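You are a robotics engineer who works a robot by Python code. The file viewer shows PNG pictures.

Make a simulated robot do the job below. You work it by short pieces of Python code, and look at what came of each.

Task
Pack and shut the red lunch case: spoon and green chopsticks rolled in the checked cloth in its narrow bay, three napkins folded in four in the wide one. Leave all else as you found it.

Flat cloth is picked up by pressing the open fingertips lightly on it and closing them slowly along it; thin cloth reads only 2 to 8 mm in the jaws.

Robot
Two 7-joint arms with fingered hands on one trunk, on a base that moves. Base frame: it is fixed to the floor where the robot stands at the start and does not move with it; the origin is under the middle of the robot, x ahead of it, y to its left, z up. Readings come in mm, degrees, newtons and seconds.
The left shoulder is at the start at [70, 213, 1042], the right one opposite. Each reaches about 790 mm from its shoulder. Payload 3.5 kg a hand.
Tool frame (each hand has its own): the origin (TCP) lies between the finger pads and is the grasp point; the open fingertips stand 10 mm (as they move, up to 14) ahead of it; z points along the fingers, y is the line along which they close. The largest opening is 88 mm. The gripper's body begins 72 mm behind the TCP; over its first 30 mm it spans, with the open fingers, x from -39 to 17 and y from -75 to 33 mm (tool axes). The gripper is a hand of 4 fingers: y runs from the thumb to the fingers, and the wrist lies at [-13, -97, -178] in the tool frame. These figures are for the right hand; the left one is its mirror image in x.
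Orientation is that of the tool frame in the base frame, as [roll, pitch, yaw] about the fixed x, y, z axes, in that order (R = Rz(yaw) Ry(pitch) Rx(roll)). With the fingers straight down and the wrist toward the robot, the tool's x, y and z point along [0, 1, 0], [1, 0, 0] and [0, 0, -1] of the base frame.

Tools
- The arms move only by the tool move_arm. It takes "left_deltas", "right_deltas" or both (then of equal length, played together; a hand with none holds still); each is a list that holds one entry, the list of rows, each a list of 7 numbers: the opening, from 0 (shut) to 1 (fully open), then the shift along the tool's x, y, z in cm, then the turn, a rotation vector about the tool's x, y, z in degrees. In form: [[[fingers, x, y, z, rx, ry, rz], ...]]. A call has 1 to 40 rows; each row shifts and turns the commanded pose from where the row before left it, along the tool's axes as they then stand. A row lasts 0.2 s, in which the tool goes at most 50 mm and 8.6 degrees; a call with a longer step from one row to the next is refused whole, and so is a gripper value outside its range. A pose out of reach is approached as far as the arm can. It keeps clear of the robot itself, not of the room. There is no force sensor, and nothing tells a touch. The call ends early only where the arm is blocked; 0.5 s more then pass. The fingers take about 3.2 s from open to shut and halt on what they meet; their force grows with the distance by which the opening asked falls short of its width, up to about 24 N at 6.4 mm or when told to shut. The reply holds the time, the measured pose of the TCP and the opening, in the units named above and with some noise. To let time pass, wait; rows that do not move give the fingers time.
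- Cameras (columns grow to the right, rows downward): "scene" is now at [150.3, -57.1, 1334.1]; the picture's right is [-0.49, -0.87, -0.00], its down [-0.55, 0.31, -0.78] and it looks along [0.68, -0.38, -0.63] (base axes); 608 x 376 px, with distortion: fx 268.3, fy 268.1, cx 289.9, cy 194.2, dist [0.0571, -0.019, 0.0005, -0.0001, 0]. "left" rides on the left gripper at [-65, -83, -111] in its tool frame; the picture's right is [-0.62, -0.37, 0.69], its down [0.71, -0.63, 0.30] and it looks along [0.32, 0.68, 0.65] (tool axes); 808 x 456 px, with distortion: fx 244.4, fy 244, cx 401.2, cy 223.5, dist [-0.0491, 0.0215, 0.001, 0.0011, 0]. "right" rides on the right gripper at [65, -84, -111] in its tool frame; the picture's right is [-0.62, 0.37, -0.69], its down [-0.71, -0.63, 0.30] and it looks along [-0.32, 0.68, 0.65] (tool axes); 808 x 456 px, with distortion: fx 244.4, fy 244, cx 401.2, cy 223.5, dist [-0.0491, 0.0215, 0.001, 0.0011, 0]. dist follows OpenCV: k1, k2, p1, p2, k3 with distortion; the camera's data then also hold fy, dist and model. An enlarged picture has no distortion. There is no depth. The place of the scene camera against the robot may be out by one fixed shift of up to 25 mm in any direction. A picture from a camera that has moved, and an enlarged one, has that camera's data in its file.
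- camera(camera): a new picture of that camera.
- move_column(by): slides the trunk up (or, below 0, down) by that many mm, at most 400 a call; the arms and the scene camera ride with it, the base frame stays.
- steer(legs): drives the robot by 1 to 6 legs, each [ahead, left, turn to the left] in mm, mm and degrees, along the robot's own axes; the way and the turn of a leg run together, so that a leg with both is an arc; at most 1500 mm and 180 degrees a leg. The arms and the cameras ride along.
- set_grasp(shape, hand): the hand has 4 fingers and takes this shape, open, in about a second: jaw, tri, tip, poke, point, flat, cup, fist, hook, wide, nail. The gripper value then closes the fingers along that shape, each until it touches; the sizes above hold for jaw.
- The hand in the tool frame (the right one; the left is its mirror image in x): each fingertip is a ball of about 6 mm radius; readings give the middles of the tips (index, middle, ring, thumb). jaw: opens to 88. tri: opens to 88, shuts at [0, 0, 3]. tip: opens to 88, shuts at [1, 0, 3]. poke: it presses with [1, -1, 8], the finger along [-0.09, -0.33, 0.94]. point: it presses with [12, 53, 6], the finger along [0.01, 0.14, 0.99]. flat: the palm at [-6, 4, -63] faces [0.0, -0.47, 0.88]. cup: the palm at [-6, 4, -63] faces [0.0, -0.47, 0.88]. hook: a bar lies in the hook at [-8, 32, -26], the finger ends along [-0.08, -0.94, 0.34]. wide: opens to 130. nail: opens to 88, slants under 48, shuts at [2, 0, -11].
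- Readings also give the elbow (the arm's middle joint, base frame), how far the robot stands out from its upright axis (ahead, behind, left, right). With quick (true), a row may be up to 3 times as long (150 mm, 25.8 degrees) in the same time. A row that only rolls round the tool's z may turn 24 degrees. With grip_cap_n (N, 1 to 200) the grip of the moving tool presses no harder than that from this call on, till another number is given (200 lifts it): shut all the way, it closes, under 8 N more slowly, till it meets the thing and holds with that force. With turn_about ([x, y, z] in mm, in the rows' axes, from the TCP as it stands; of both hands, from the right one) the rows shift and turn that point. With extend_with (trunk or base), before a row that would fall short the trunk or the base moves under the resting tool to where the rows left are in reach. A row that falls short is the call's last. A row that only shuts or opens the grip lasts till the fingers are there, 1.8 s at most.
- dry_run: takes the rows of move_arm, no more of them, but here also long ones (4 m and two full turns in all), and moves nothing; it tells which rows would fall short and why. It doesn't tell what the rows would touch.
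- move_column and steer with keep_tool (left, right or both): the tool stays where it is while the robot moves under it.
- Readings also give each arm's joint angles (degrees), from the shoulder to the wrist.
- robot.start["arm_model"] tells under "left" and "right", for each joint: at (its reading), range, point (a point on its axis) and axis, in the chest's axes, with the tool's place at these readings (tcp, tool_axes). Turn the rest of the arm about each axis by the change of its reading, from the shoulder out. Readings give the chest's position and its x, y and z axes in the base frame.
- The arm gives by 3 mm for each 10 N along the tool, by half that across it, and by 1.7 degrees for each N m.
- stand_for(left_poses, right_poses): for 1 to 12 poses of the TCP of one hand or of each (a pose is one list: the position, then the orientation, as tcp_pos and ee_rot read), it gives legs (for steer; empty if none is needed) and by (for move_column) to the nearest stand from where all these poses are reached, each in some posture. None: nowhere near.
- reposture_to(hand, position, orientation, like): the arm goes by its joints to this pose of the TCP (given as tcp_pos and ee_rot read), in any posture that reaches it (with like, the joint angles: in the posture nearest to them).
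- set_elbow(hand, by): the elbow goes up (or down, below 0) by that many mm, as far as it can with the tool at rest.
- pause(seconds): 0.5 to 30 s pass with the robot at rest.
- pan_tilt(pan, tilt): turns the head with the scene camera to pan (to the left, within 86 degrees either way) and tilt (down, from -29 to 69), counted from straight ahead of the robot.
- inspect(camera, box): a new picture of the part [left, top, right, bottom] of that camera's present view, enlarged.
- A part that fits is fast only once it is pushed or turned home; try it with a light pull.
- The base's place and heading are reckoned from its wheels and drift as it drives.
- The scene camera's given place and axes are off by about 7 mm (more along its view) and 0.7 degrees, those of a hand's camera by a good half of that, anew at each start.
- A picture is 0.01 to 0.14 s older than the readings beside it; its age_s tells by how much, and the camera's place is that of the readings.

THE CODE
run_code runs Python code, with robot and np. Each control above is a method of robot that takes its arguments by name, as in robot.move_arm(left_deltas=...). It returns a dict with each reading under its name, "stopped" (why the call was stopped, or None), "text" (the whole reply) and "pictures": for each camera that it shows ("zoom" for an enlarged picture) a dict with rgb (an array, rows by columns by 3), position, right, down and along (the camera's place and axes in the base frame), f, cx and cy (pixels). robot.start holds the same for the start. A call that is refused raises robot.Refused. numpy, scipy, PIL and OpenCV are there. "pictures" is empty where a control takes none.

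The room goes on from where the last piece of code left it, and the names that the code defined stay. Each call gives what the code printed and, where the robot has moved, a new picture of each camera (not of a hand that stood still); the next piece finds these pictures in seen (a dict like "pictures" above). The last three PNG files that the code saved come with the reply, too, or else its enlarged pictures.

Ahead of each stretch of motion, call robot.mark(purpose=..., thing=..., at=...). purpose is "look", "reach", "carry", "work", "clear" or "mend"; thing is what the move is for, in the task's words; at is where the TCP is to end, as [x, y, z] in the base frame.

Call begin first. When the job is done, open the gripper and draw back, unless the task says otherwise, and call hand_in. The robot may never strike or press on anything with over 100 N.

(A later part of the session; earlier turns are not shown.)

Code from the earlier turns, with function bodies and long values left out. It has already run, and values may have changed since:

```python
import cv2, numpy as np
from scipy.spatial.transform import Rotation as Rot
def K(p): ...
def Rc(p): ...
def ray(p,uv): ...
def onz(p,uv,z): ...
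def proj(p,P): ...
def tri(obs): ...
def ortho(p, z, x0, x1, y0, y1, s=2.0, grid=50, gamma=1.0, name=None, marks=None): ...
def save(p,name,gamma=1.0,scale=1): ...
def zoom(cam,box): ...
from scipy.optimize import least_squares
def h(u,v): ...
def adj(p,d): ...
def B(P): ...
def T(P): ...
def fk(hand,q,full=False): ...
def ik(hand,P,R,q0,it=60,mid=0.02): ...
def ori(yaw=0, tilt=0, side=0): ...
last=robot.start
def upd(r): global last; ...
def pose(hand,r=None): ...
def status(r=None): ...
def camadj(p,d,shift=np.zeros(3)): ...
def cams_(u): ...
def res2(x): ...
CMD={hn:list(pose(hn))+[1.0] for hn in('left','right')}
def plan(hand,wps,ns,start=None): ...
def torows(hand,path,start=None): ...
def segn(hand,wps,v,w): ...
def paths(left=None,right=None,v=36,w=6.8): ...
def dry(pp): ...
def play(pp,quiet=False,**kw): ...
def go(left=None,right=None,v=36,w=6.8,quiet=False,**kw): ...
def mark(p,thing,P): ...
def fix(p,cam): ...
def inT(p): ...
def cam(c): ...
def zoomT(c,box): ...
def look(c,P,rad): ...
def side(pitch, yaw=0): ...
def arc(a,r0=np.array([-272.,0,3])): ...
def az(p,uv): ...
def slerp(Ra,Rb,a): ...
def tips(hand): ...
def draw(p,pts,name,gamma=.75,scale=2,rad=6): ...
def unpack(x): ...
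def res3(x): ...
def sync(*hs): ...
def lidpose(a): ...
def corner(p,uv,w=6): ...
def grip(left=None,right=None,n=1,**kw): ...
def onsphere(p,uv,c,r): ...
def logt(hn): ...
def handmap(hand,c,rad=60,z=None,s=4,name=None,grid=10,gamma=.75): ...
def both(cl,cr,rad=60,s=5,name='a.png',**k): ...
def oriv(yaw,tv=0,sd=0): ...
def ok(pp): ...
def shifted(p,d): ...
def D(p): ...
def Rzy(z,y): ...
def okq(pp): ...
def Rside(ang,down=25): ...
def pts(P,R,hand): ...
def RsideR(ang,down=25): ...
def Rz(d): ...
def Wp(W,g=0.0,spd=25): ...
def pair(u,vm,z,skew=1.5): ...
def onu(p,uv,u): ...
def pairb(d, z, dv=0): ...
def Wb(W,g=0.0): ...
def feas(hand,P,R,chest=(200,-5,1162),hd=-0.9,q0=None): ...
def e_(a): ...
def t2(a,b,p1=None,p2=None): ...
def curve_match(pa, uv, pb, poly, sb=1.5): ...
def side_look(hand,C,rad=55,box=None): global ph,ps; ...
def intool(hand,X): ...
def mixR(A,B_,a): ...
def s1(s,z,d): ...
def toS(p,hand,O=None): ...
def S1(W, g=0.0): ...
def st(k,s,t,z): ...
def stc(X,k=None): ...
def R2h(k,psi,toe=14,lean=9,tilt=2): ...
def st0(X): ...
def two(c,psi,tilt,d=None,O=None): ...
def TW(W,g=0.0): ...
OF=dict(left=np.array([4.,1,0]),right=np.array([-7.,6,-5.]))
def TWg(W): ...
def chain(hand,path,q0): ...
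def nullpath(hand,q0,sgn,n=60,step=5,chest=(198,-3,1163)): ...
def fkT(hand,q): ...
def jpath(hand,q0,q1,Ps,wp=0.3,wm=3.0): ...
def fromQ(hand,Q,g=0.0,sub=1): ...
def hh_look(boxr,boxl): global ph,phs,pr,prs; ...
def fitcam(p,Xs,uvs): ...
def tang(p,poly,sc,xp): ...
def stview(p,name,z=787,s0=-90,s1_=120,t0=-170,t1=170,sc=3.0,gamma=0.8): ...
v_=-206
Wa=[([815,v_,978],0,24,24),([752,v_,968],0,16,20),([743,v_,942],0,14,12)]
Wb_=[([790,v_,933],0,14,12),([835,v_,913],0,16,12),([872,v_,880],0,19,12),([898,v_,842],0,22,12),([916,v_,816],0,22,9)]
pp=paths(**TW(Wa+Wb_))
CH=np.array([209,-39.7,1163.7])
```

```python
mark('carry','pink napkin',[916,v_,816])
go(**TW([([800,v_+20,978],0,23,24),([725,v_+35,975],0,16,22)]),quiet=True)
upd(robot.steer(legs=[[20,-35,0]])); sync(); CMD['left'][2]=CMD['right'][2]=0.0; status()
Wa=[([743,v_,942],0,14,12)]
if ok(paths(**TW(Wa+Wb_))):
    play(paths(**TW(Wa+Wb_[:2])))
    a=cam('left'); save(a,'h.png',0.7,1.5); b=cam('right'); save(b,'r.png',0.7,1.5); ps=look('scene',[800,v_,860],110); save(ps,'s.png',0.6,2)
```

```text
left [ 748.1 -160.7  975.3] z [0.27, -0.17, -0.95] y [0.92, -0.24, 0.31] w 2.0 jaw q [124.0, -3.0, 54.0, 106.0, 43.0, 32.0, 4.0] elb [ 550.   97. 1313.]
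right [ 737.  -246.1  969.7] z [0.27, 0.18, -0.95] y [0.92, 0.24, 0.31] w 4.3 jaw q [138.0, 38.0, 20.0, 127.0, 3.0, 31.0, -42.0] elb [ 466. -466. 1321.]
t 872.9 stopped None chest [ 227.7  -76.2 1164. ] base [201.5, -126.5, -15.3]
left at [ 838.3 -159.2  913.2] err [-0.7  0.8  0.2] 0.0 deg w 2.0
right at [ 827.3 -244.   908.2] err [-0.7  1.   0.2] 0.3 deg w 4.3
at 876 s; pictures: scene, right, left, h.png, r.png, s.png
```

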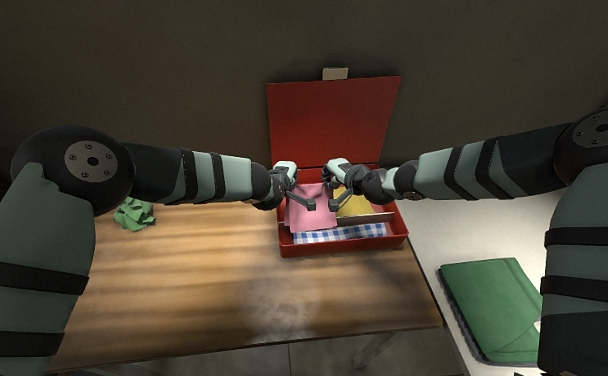

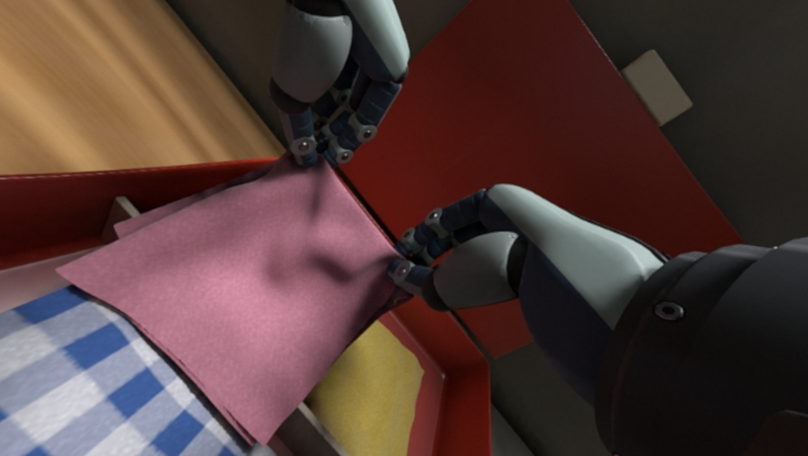

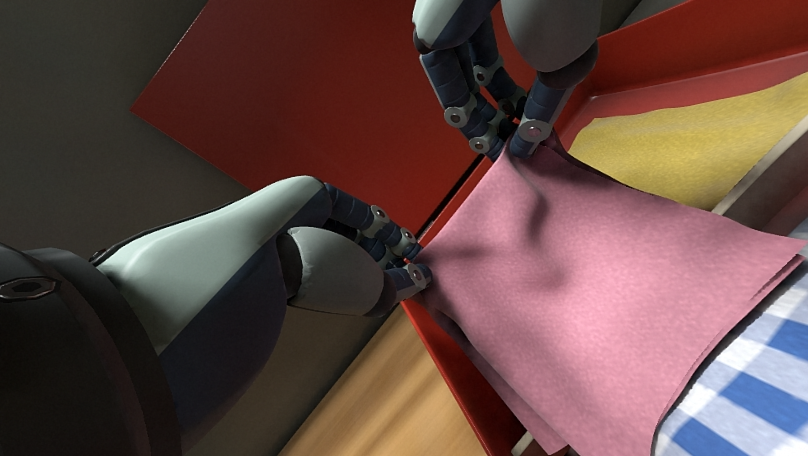

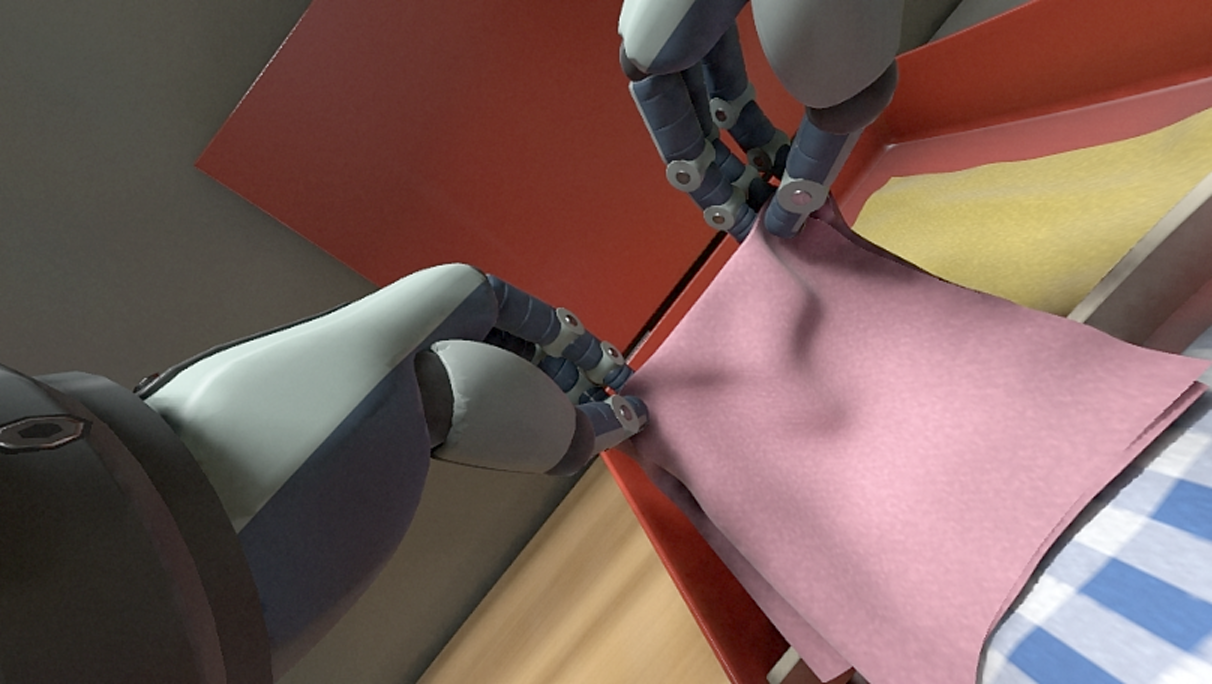

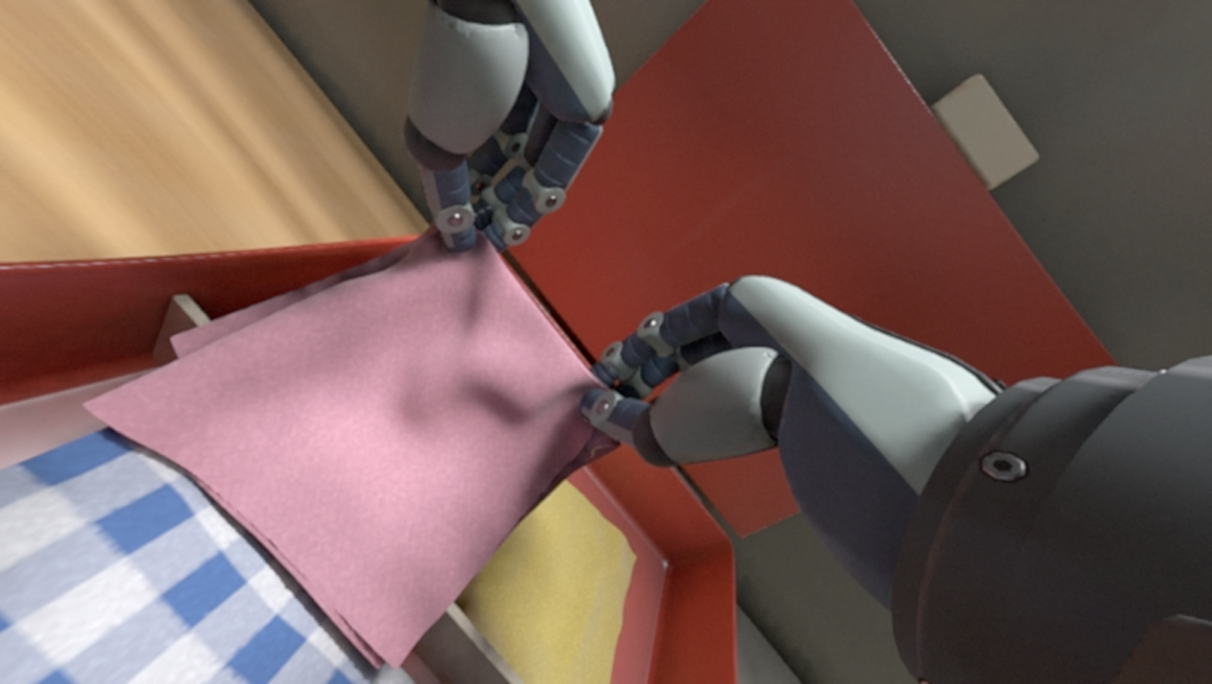

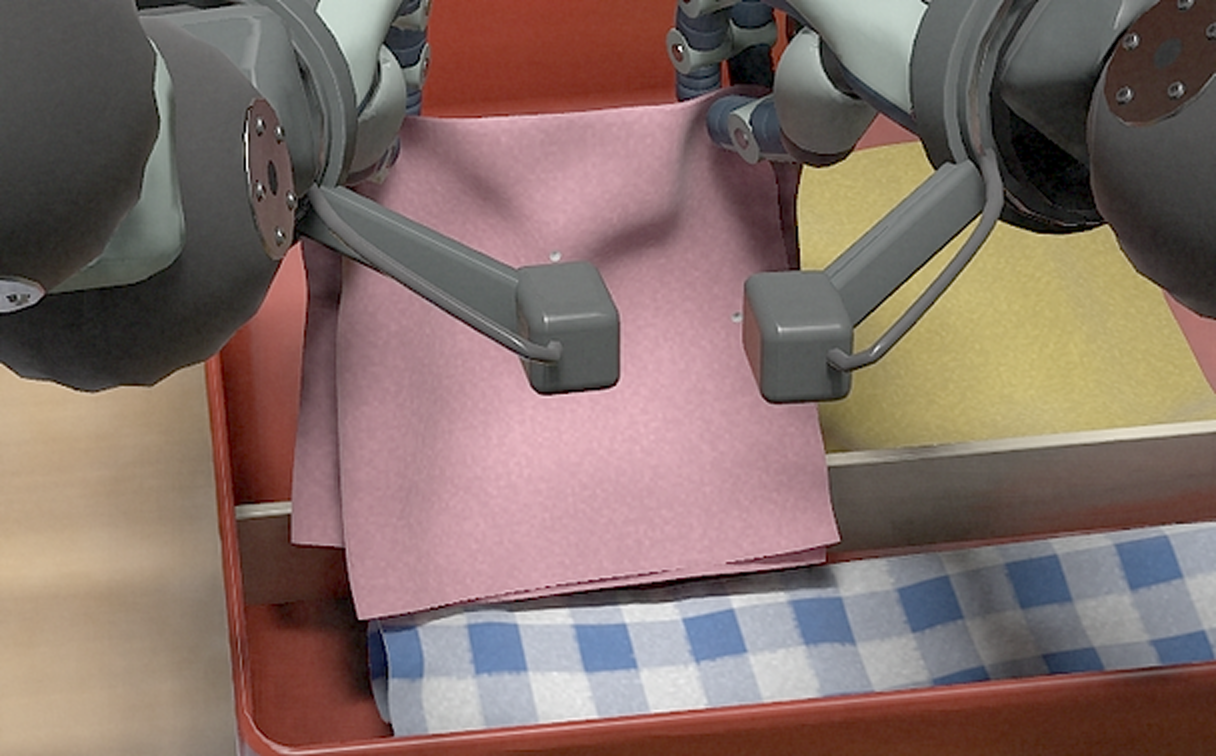

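```python
als=toS(a,'left',OF); brs=toS(b,'right',OF)
PLs=pose('left')[0]-OF['left']; PRs=pose('right')[0]-OF['right']
for n,x,y,q,P in [('top-left',(358,619),(83,405),brs,PLs),('low-left',(291,543),(171,338),brs,PLs),('top-right',(841,543),(397,668),brs,PRs)]:
    X,e=t2(x,y,ps,q); print(n,X,e,np.linalg.norm((X-P)[[0,2]]))
print(tri([(als,np.array([822,681])/1.5),(brs,np.array([171,338])/1.5)]))
print('divider left end',onz(ps,h(240,512),831),onz(brs,np.array([180,297])/1.5,831),onz(als,np.array([785,668])/1.5,831))
print('divider right',onz(ps,h(1100,438),831))
print('far wall floor (right corner)',onz(brs,np.array([665,566])/1.5,790),onz(als,np.array([888,147])/1.5,790))
```

```text
top-left [ 745.4 -144.9  825.4] [0.3, 0.3] 124.89728586513995
low-left [ 769.6 -129.8  826.9] [0.6, 0.6] 107.87652178776665
top-right [ 761.5 -276.4  815. ] [0.5, 0.5] 122.23478258300348
(array([ 767. , -133.2,  834. ]), [0.4, 0.4])
divider left end [ 777.2 -117.4  831. ] [ 778.6 -115.6  831. ] [ 776.5 -124.3  831. ]
divider right [ 776.8 -347.3  831. ]
far wall floor (right corner) [ 940.7 -424.   790. ] [ 943.5 -431.2  790. ]
at 876 s; pictures: none, as the robot has not moved
```

```python
v_=-207
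Wb2=[([872,v_,880],0,19,12),([899,v_,842],0,22,12),([916,v_,815],0,22,8)]
mark('carry','pink napkin',[916,v_,815]); go(**TW(Wb2))
a=cam('left'); save(a,'h.png',0.7,1.5); b=cam('right'); save(b,'r.png',0.7,1.5); ps=look('scene',[850,v_,810],110); save(ps,'s.png',0.6,2)
```

```text
left at [ 919.9 -160.4  814.9] err [-0.1  0.6 -0.1] 0.1 deg w 2.0
right at [ 908.7 -245.1  809.8] err [-0.3  0.9 -0.2] 0.3 deg w 4.3
at 880 s; pictures: scene, right, left, h.png, r.png, s.png
```

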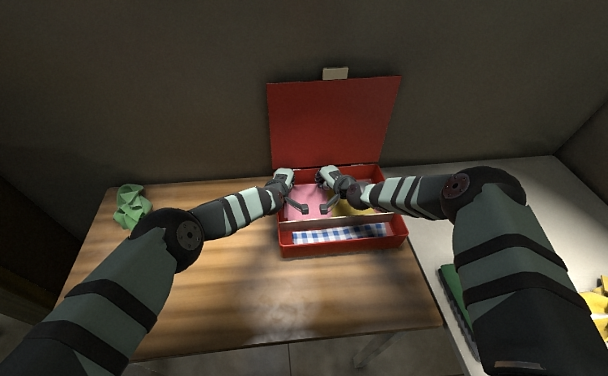

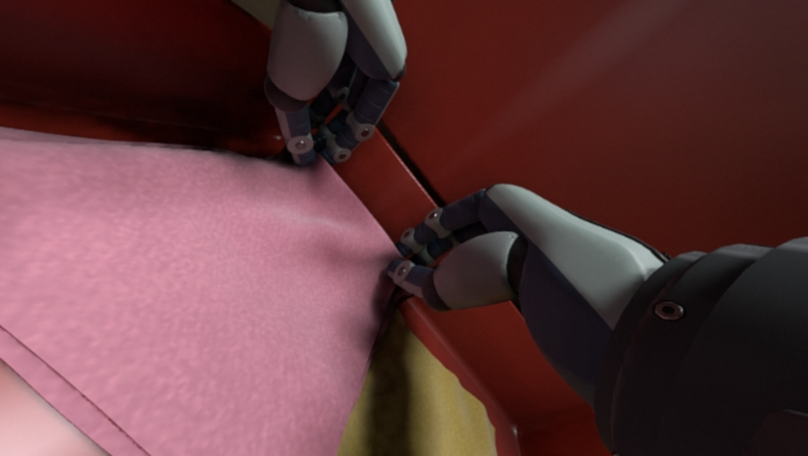

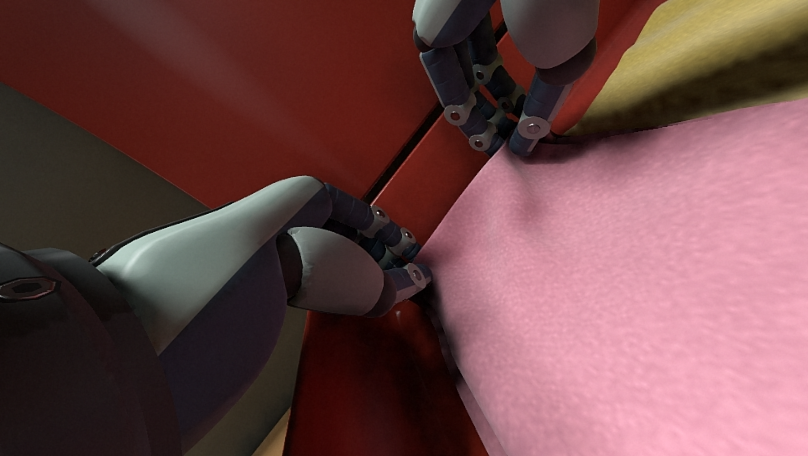

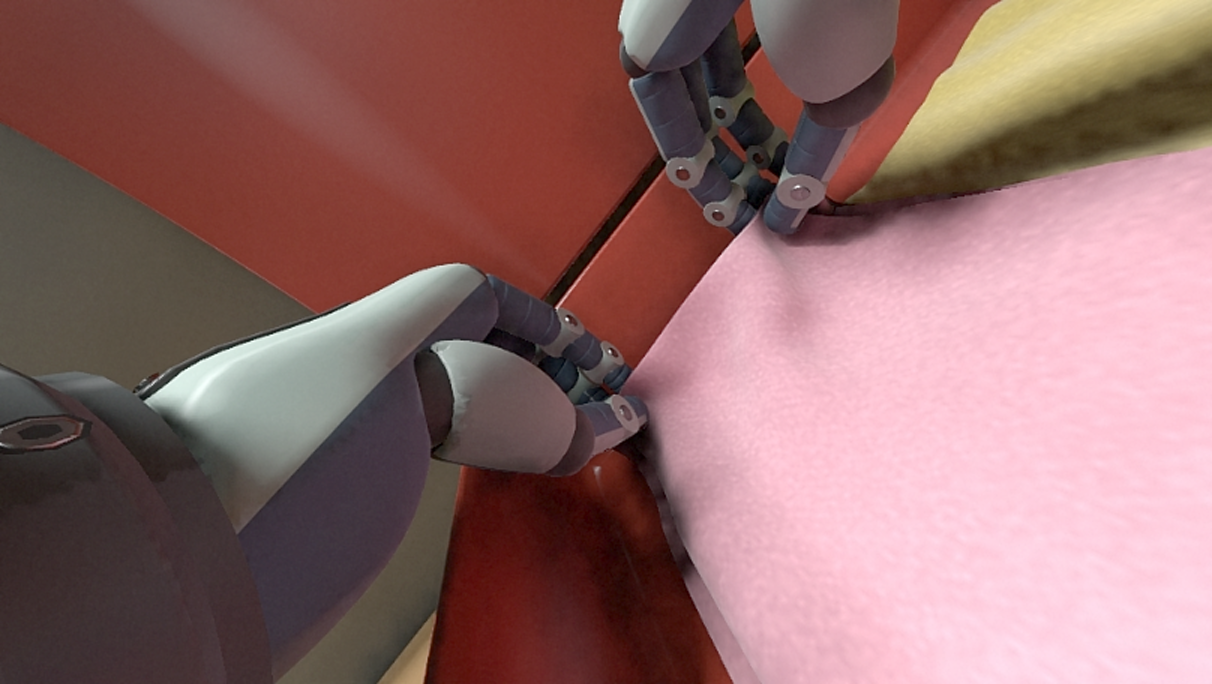

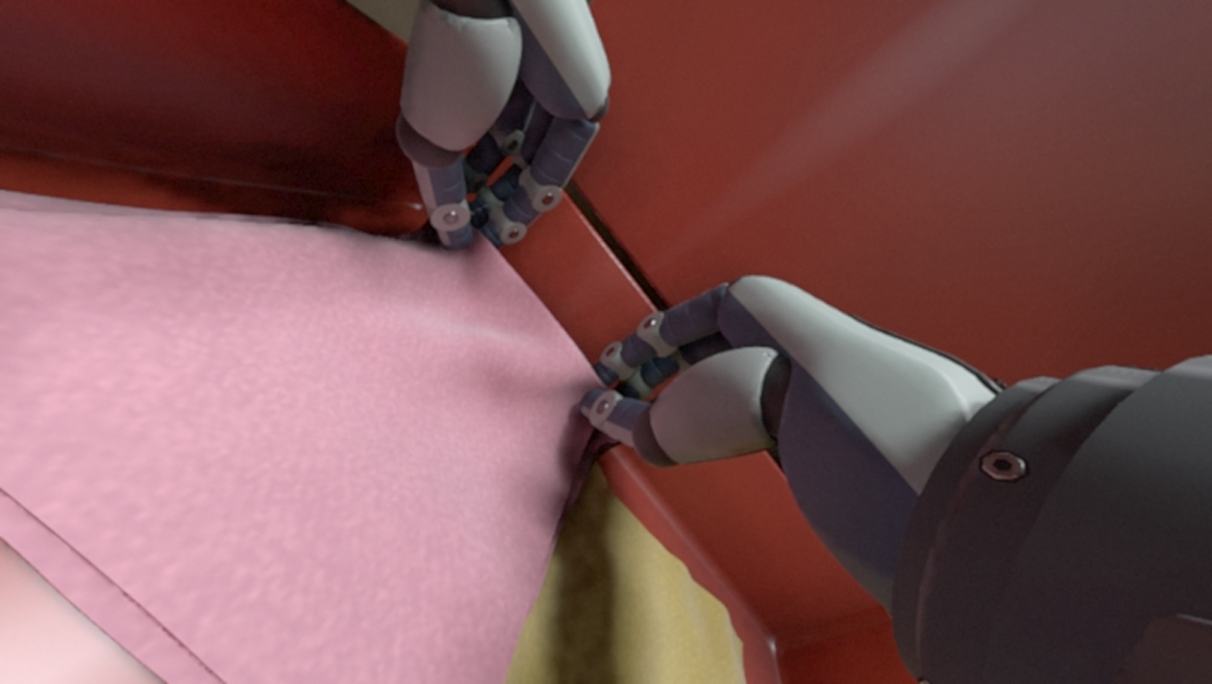

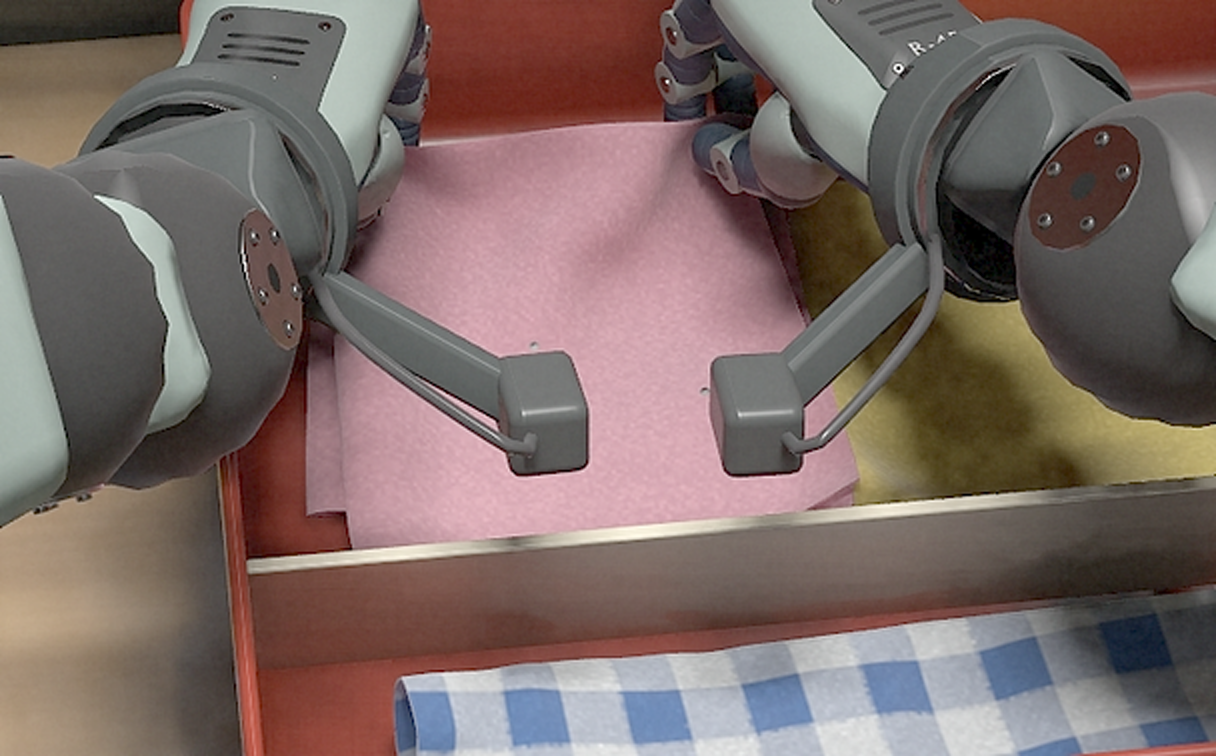

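```python
W=[([912,v_,815],0,22,8,0.2,90,4),([905,v_,850],0,20,14,0.25,90),([880,v_,915],0,12,22,0.35,100)]
pp=paths(**TWg(W))
if ok(pp):
    mark('clear','pink napkin',[880,v_,915]); play(pp)
    a=cam('left'); save(a,'h.png',0.7,1.5); b=cam('right'); save(b,'r.png',0.7,1.5); ps=look('scene',[850,-275,800],150); save(ps,'s.png',0.7,2)
```

```text
left at [ 883.2 -154.9  914.9] err [-0.8  1.1 -0.1] 0.1 deg w 30.0
right at [ 872.6 -249.7  909.9] err [-0.4  1.3 -0.1] 0.3 deg w 29.2
at 883 s; pictures: scene, right, left, h.png, r.png, s.png
```

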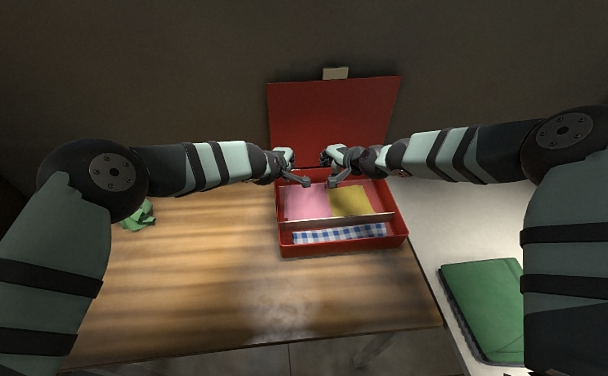

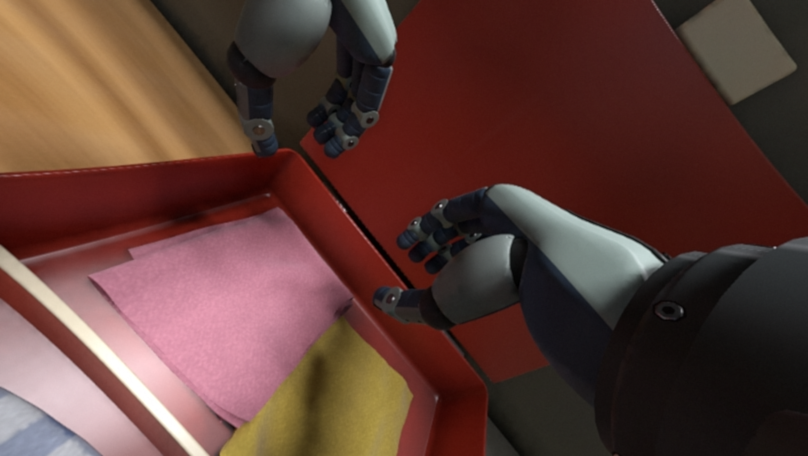

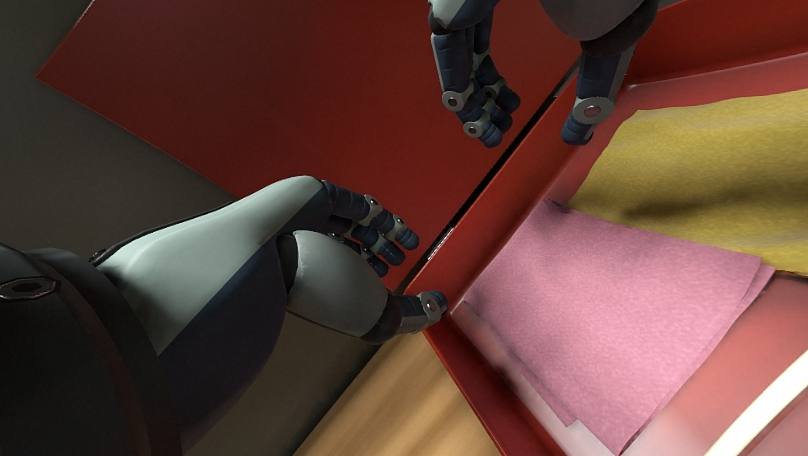

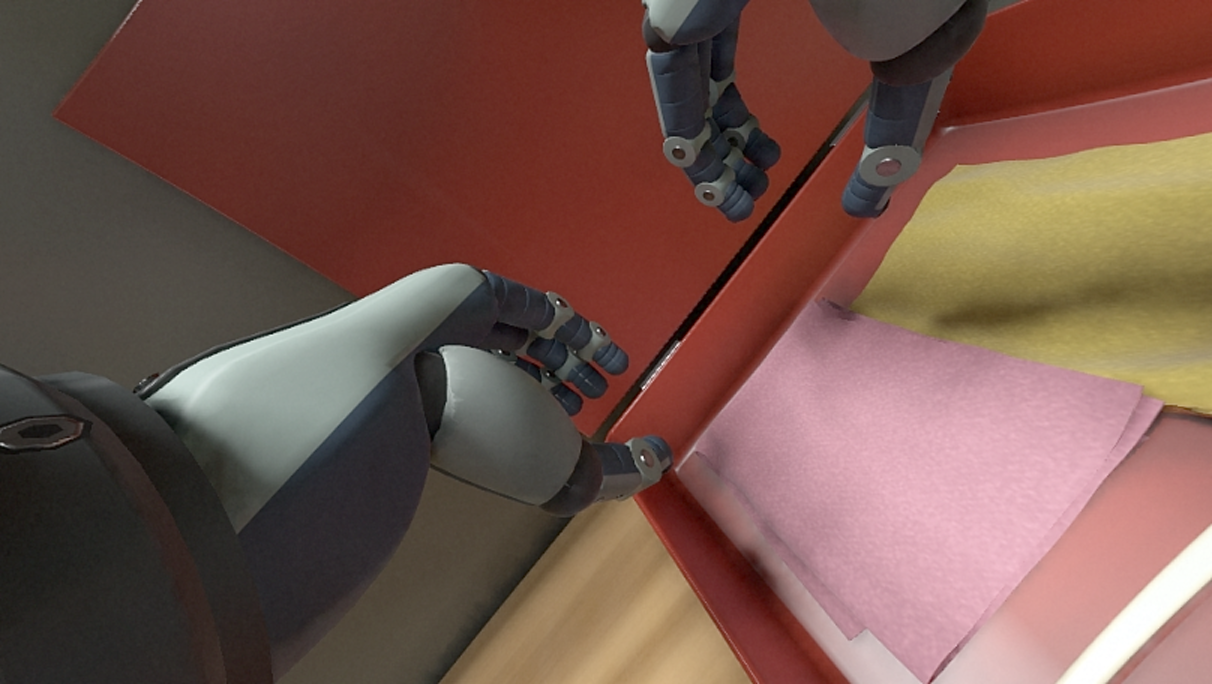

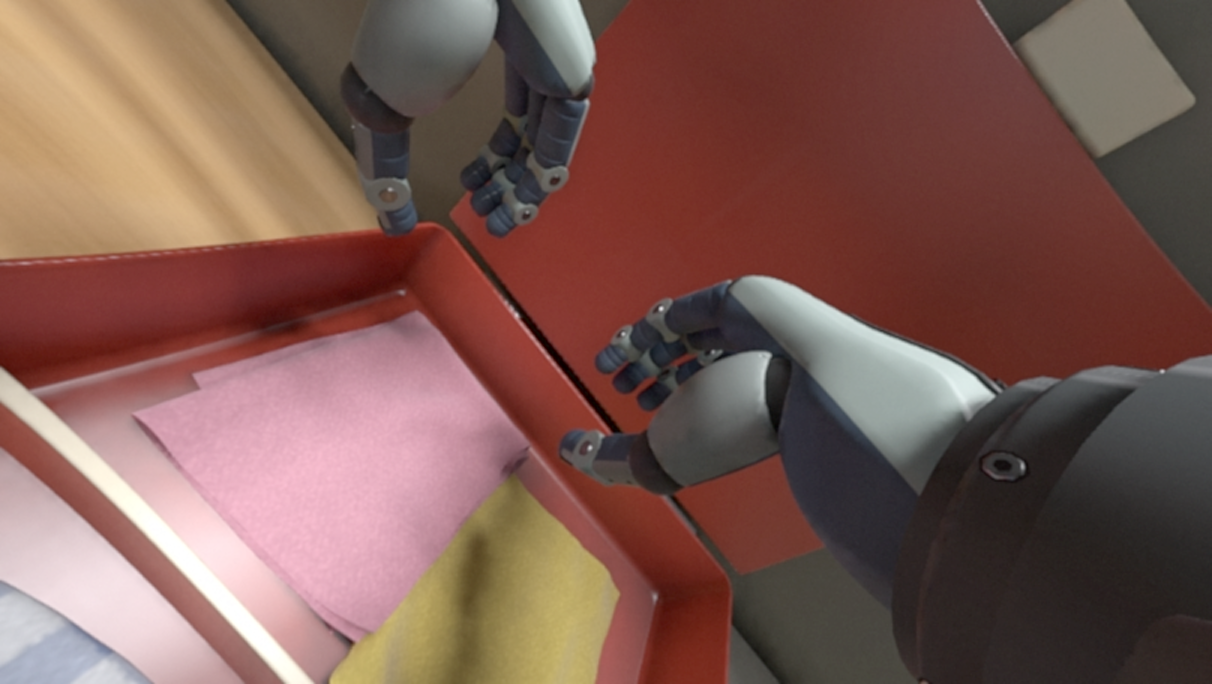

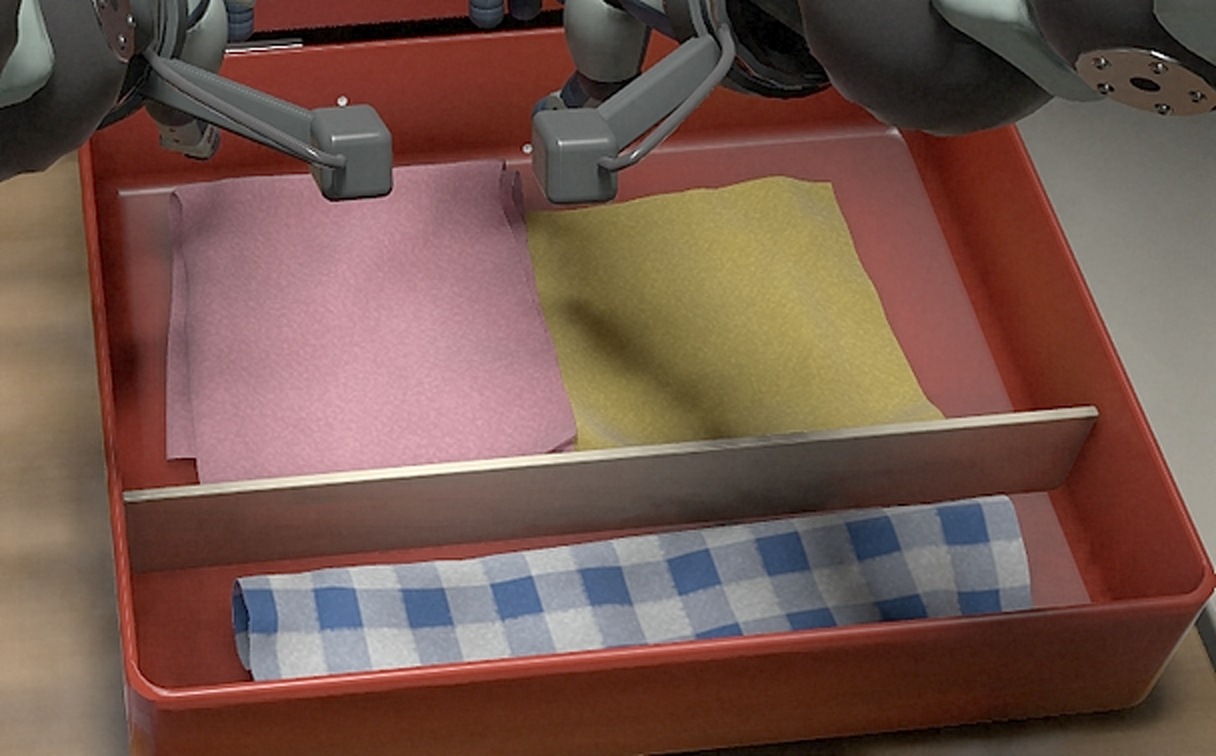

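```python
L_=toS(zoomT('left',[530,70,808,330]),'left',OF); R_c=toS(zoomT('right',[200,270,470,456]),'right',OF); S_=look('scene',[860,-310,800],90)
save(L_,'h.png',0.7,1.5); save(R_c,'r.png',0.7,1.5); save(S_,'s.png',0.7,2)
```

```text
at 883 s; pictures: h.png, r.png, s.png
```

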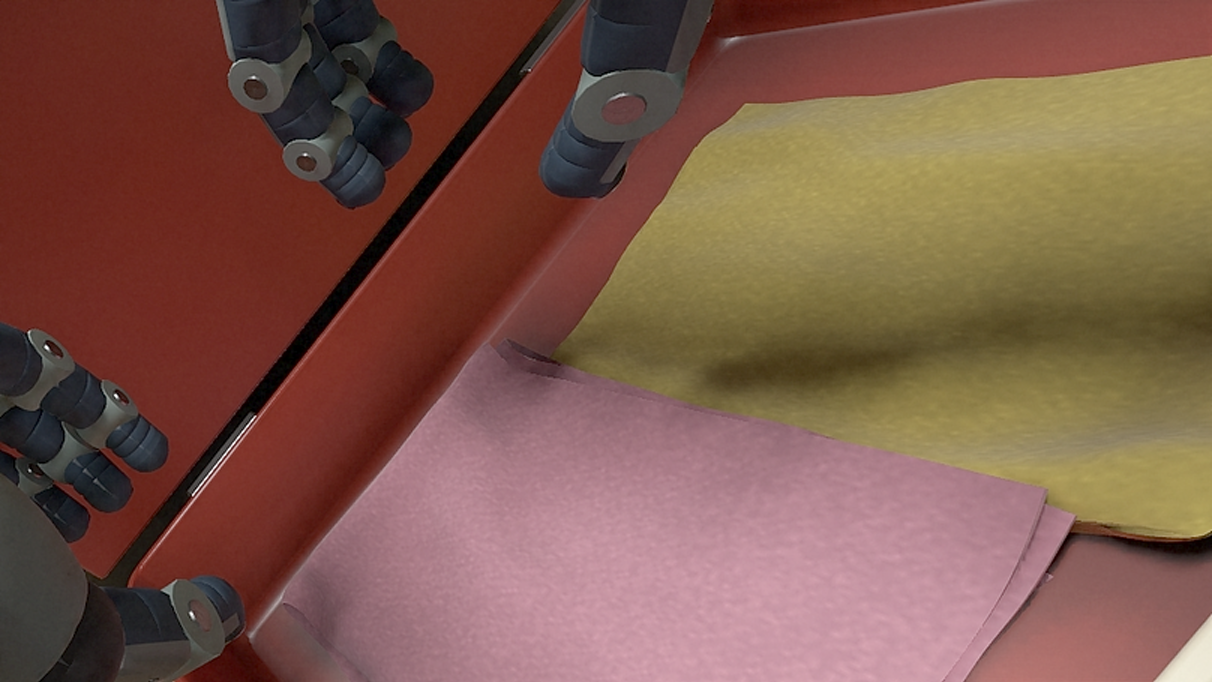

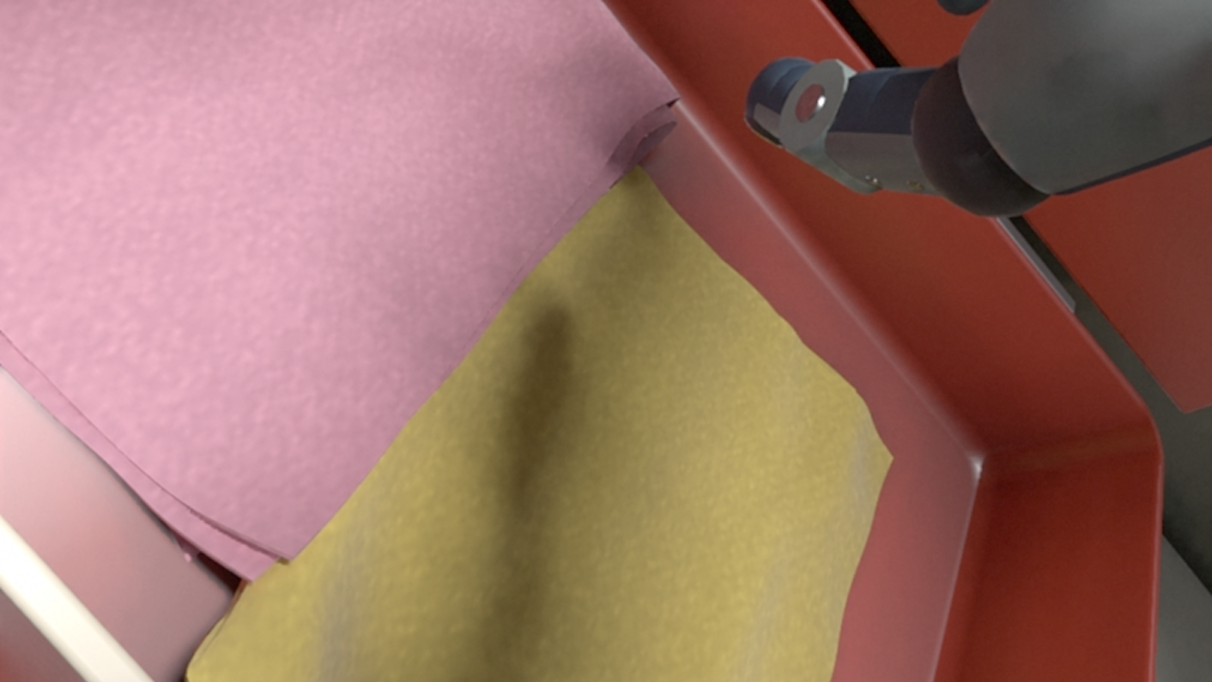

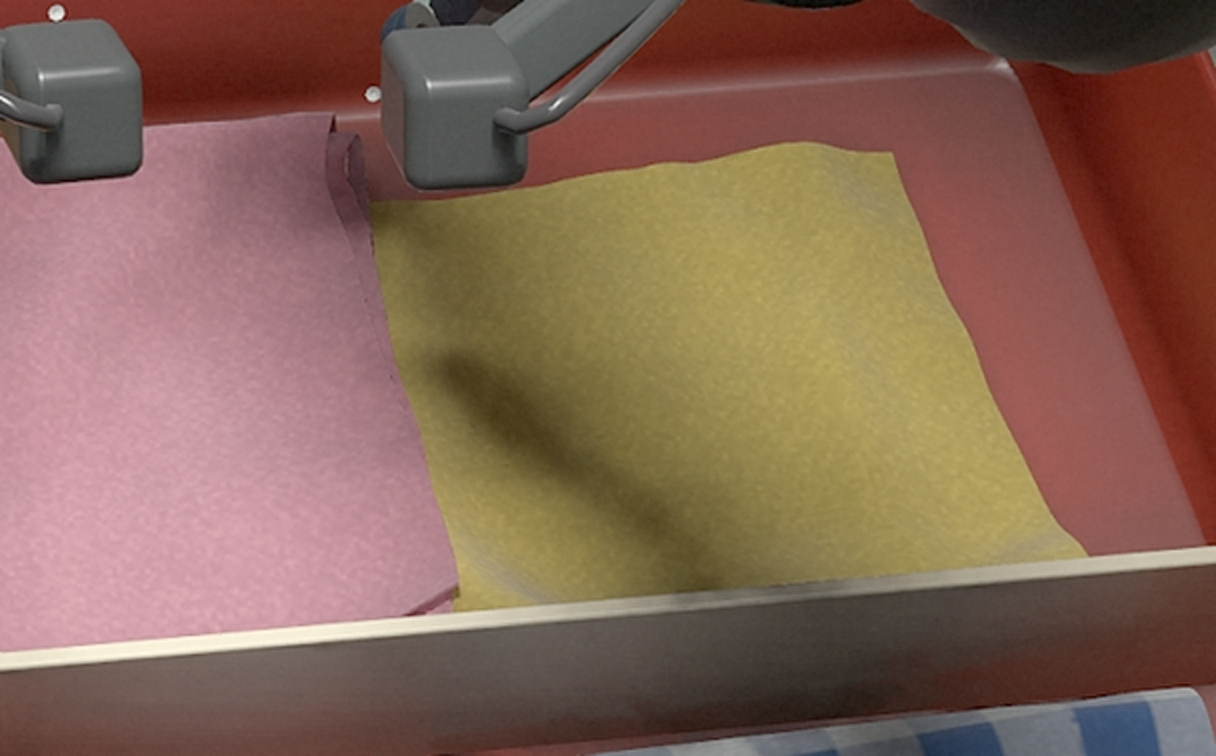

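```python
feat=[((1000,62),(725,42),(980,465)),((892,152),(744,103),(893,458)),((457,581),(1047,489),(293,560)),((335,113),(489,343),(680,100))]
def shf(p,x):
    q=dict(p); q['position']=np.array(p['position'])+x[:3]; Rr=Rot.from_rotvec(np.radians(x[3:6])).as_matrix()
    for k in('right','down','along'): q[k]=Rr@np.array(p[k])
    return q
def rs(x):
    l=shf(L_,x[:6]); r=shf(R_c,x[6:12]); out=[x[:3]*.3,x[3:6]*1.5,x[6:9]*.3,x[9:12]*1.5]
    for i,(s,a_,b_) in enumerate(feat):
        X=x[12+3*i:15+3*i]; out+=[proj(S_,[X])[0]-h(*s),proj(l,[X])[0]-np.array(a_)/1.5,proj(r,[X])[0]-np.array(b_)/1.5]
    out.append([(x[14]-790)*.5])
    return np.concatenate(out)
x0=np.r_[np.zeros(12),np.concatenate([t2(s,a_,S_,L_)[0] for s,a_,b_ in feat])]
sol=least_squares(rs,x0); print(sol.x[:12].round(1),sol.x[12:].reshape(-1,3),np.abs(sol.fun).max())
Lc,Rc2=shf(L_,sol.x[:6]),shf(R_c,sol.x[6:12])
def hp(p,z):
    g=cv2.cvtColor(ortho(p,z,780,945,-420,-200,s=3,grid=0),cv2.COLOR_RGB2GRAY).astype(np.float32)
    return cv2.GaussianBlur(g,(0,0),1.2)-cv2.GaussianBlur(g,(0,0),4)
zs=np.arange(785,826,0.75); sc=[]
bl=lambda x:cv2.GaussianBlur(x,(0,0),11)
for z in zs:
    A_,B_,C_=hp(Lc,z),hp(Rc2,z),hp(S_,z)
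    n=lambda x,y:bl(x*y)/np.sqrt(bl(x*x)*bl(y*y)+1e-3)
    sc.append(n(A_,B_)+n(A_,C_)+n(B_,C_))
sc=np.array(sc); Hh=zs[sc.argmax(0)]; Cf=sc.max(0)
print('v   ',*['%5d'%v for v in range(-220,-401,-15)])
for u in range(915,795,-12):
    print(u,' ',*['%5.0f'%Hh[int((945-u)*3),int((-200-v)*3)] if Cf[int((945-u)*3),int((-200-v)*3)]>.8 else '    .' for v in range(-220,-401,-15)])
```

```text
[ 1.3  0.3 -1.5  0.5 -0.  -0.1 -1.6  1.1  0.3 -0.2 -0.  -0.5] [[ 941.3 -426.1  790.2]
 [ 919.7 -395.3  787.9]
 [ 803.9 -271.6  805.1]
 [ 927.5 -269.5  806.7]] 0.7482979739566661
v     -220  -235  -250  -265  -280  -295  -310  -325  -340  -355  -370  -385  -400
915       .     .     .   803     .   785   785   785   788   788   792   791   788
903       .     .     .   802     .     .     .     .   791   790   807   789   788
891       .     .     .     .     .     .     .     .   790   790   792   789   788
879       .     .     .     .   793   789   790   791   790   790   792   790   788
867       .     .     .   796   794   789   790   791   789   790   792   790   790
855     786     .     .   796   807   790   790   790   789   790     .     .   788
843     790   792   794   798   793   790   789   789   788   790     .   789   788
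831     791   792   794   798   792   791   790   788   788     .     .     .     .
819       .   791   792   796     .   790   790     .     .     .     .     .     .
807       .     .   790   798   803     .     .     .     .     .     .     .     .
at 883 s; pictures: none, as the robot has not moved
```

```python
bs=shf(toS(b,'right',OF),sol.x[6:12]); as_=shf(toS(a,'left',OF),sol.x[:6])
print('near-left',onz(Rc2,np.array([188,675])/1.5,795),onz(Lc,np.array([1205,537])/1.5,795))
print('far edge',[onz(S_,h(*x),z).round(0) for x,z in [((372,202),793),((520,188),789),((690,163),789),((800,143),792),((892,152),788)]])
print('right edge',[onz(S_,h(*x),788).round(0) for x in [(940,280),(990,390),(1050,510),(1088,556)]])
im=ortho(S_,790,790,945,-425,-240,s=5,grid=0).astype(np.float32); g=cv2.GaussianBlur(im[...,1],(0,0),5)
g=np.clip((g-np.percentile(g[200:650,200:700],2))/(np.percentile(g[200:650,200:700],99.5)-np.percentile(g[200:650,200:700],2)),0,1)
save((np.dstack([g]*3)*255).astype(np.uint8),'s.png')
Hv=np.clip((Hh-785)/16,0,1); Hc=cv2.applyColorMap((Hv*255).astype(np.uint8),cv2.COLORMAP_JET)[...,::-1].copy(); Hc[Cf<.6]=0; save(Hc,'h.png',1,1.5)
```

```text
near-left [ 788.7 -273.1  795. ] [ 787.5 -275.3  795. ]
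far edge [array([ 913., -276.,  793.]), array([ 917., -311.,  789.]), array([ 920., -350.,  789.]), array([ 921., -374.,  792.]), array([ 919., -395.,  788.])]
right edge [array([ 882., -396.,  788.]), array([ 852., -398.,  788.]), array([ 820., -401.,  788.]), array([ 808., -405.,  788.])]
at 883 s; pictures: s.png, h.png
```

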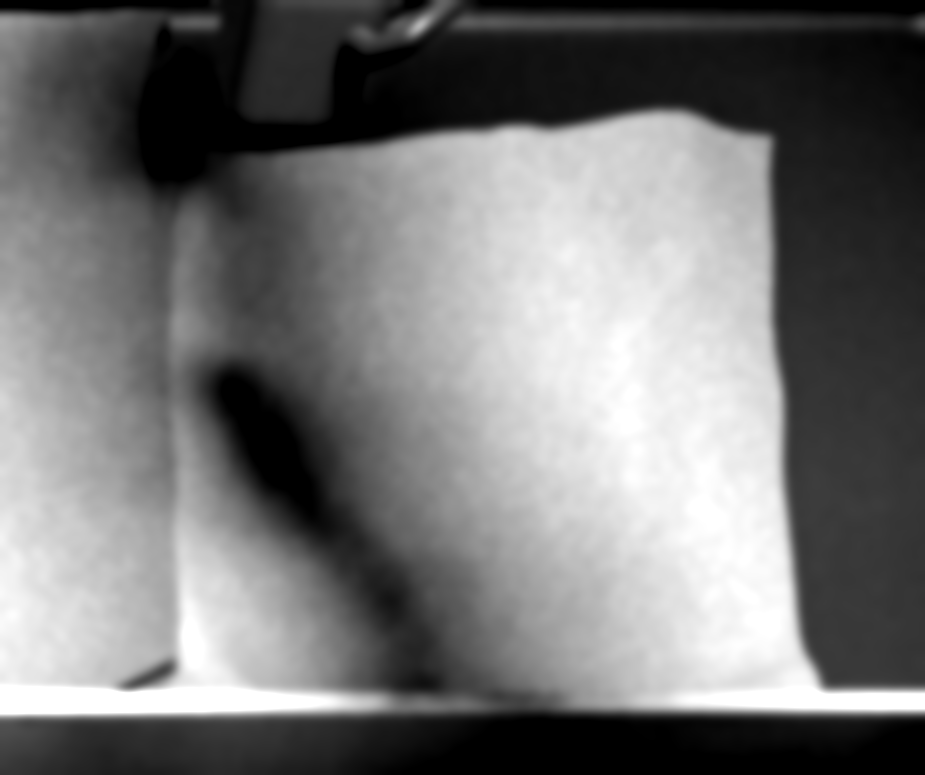

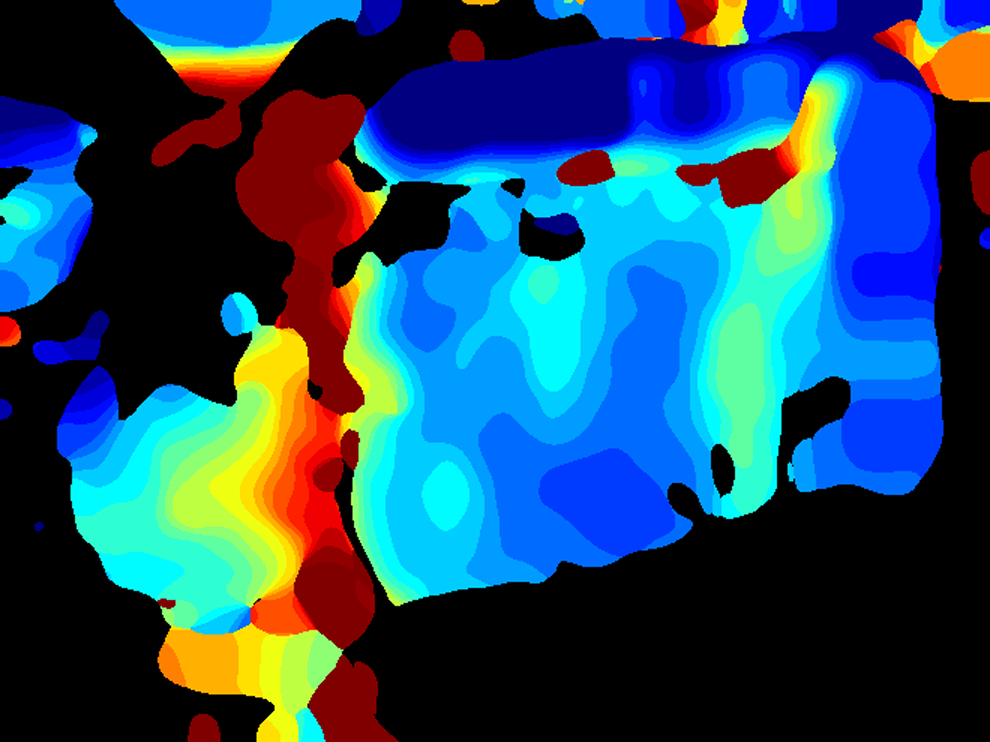

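```python
z1=look('scene',[910,-375,790],28); save(z1,'s.png',0.7,2)
z2=zoomT('left',[590,85,725,165]); save(z2,'h.png',0.7,1.5)
z3=zoomT('right',[340,340,475,440]); save(z3,'r.png',0.7,1.5)
```

```text
at 883 s; pictures: s.png, h.png, r.png
```

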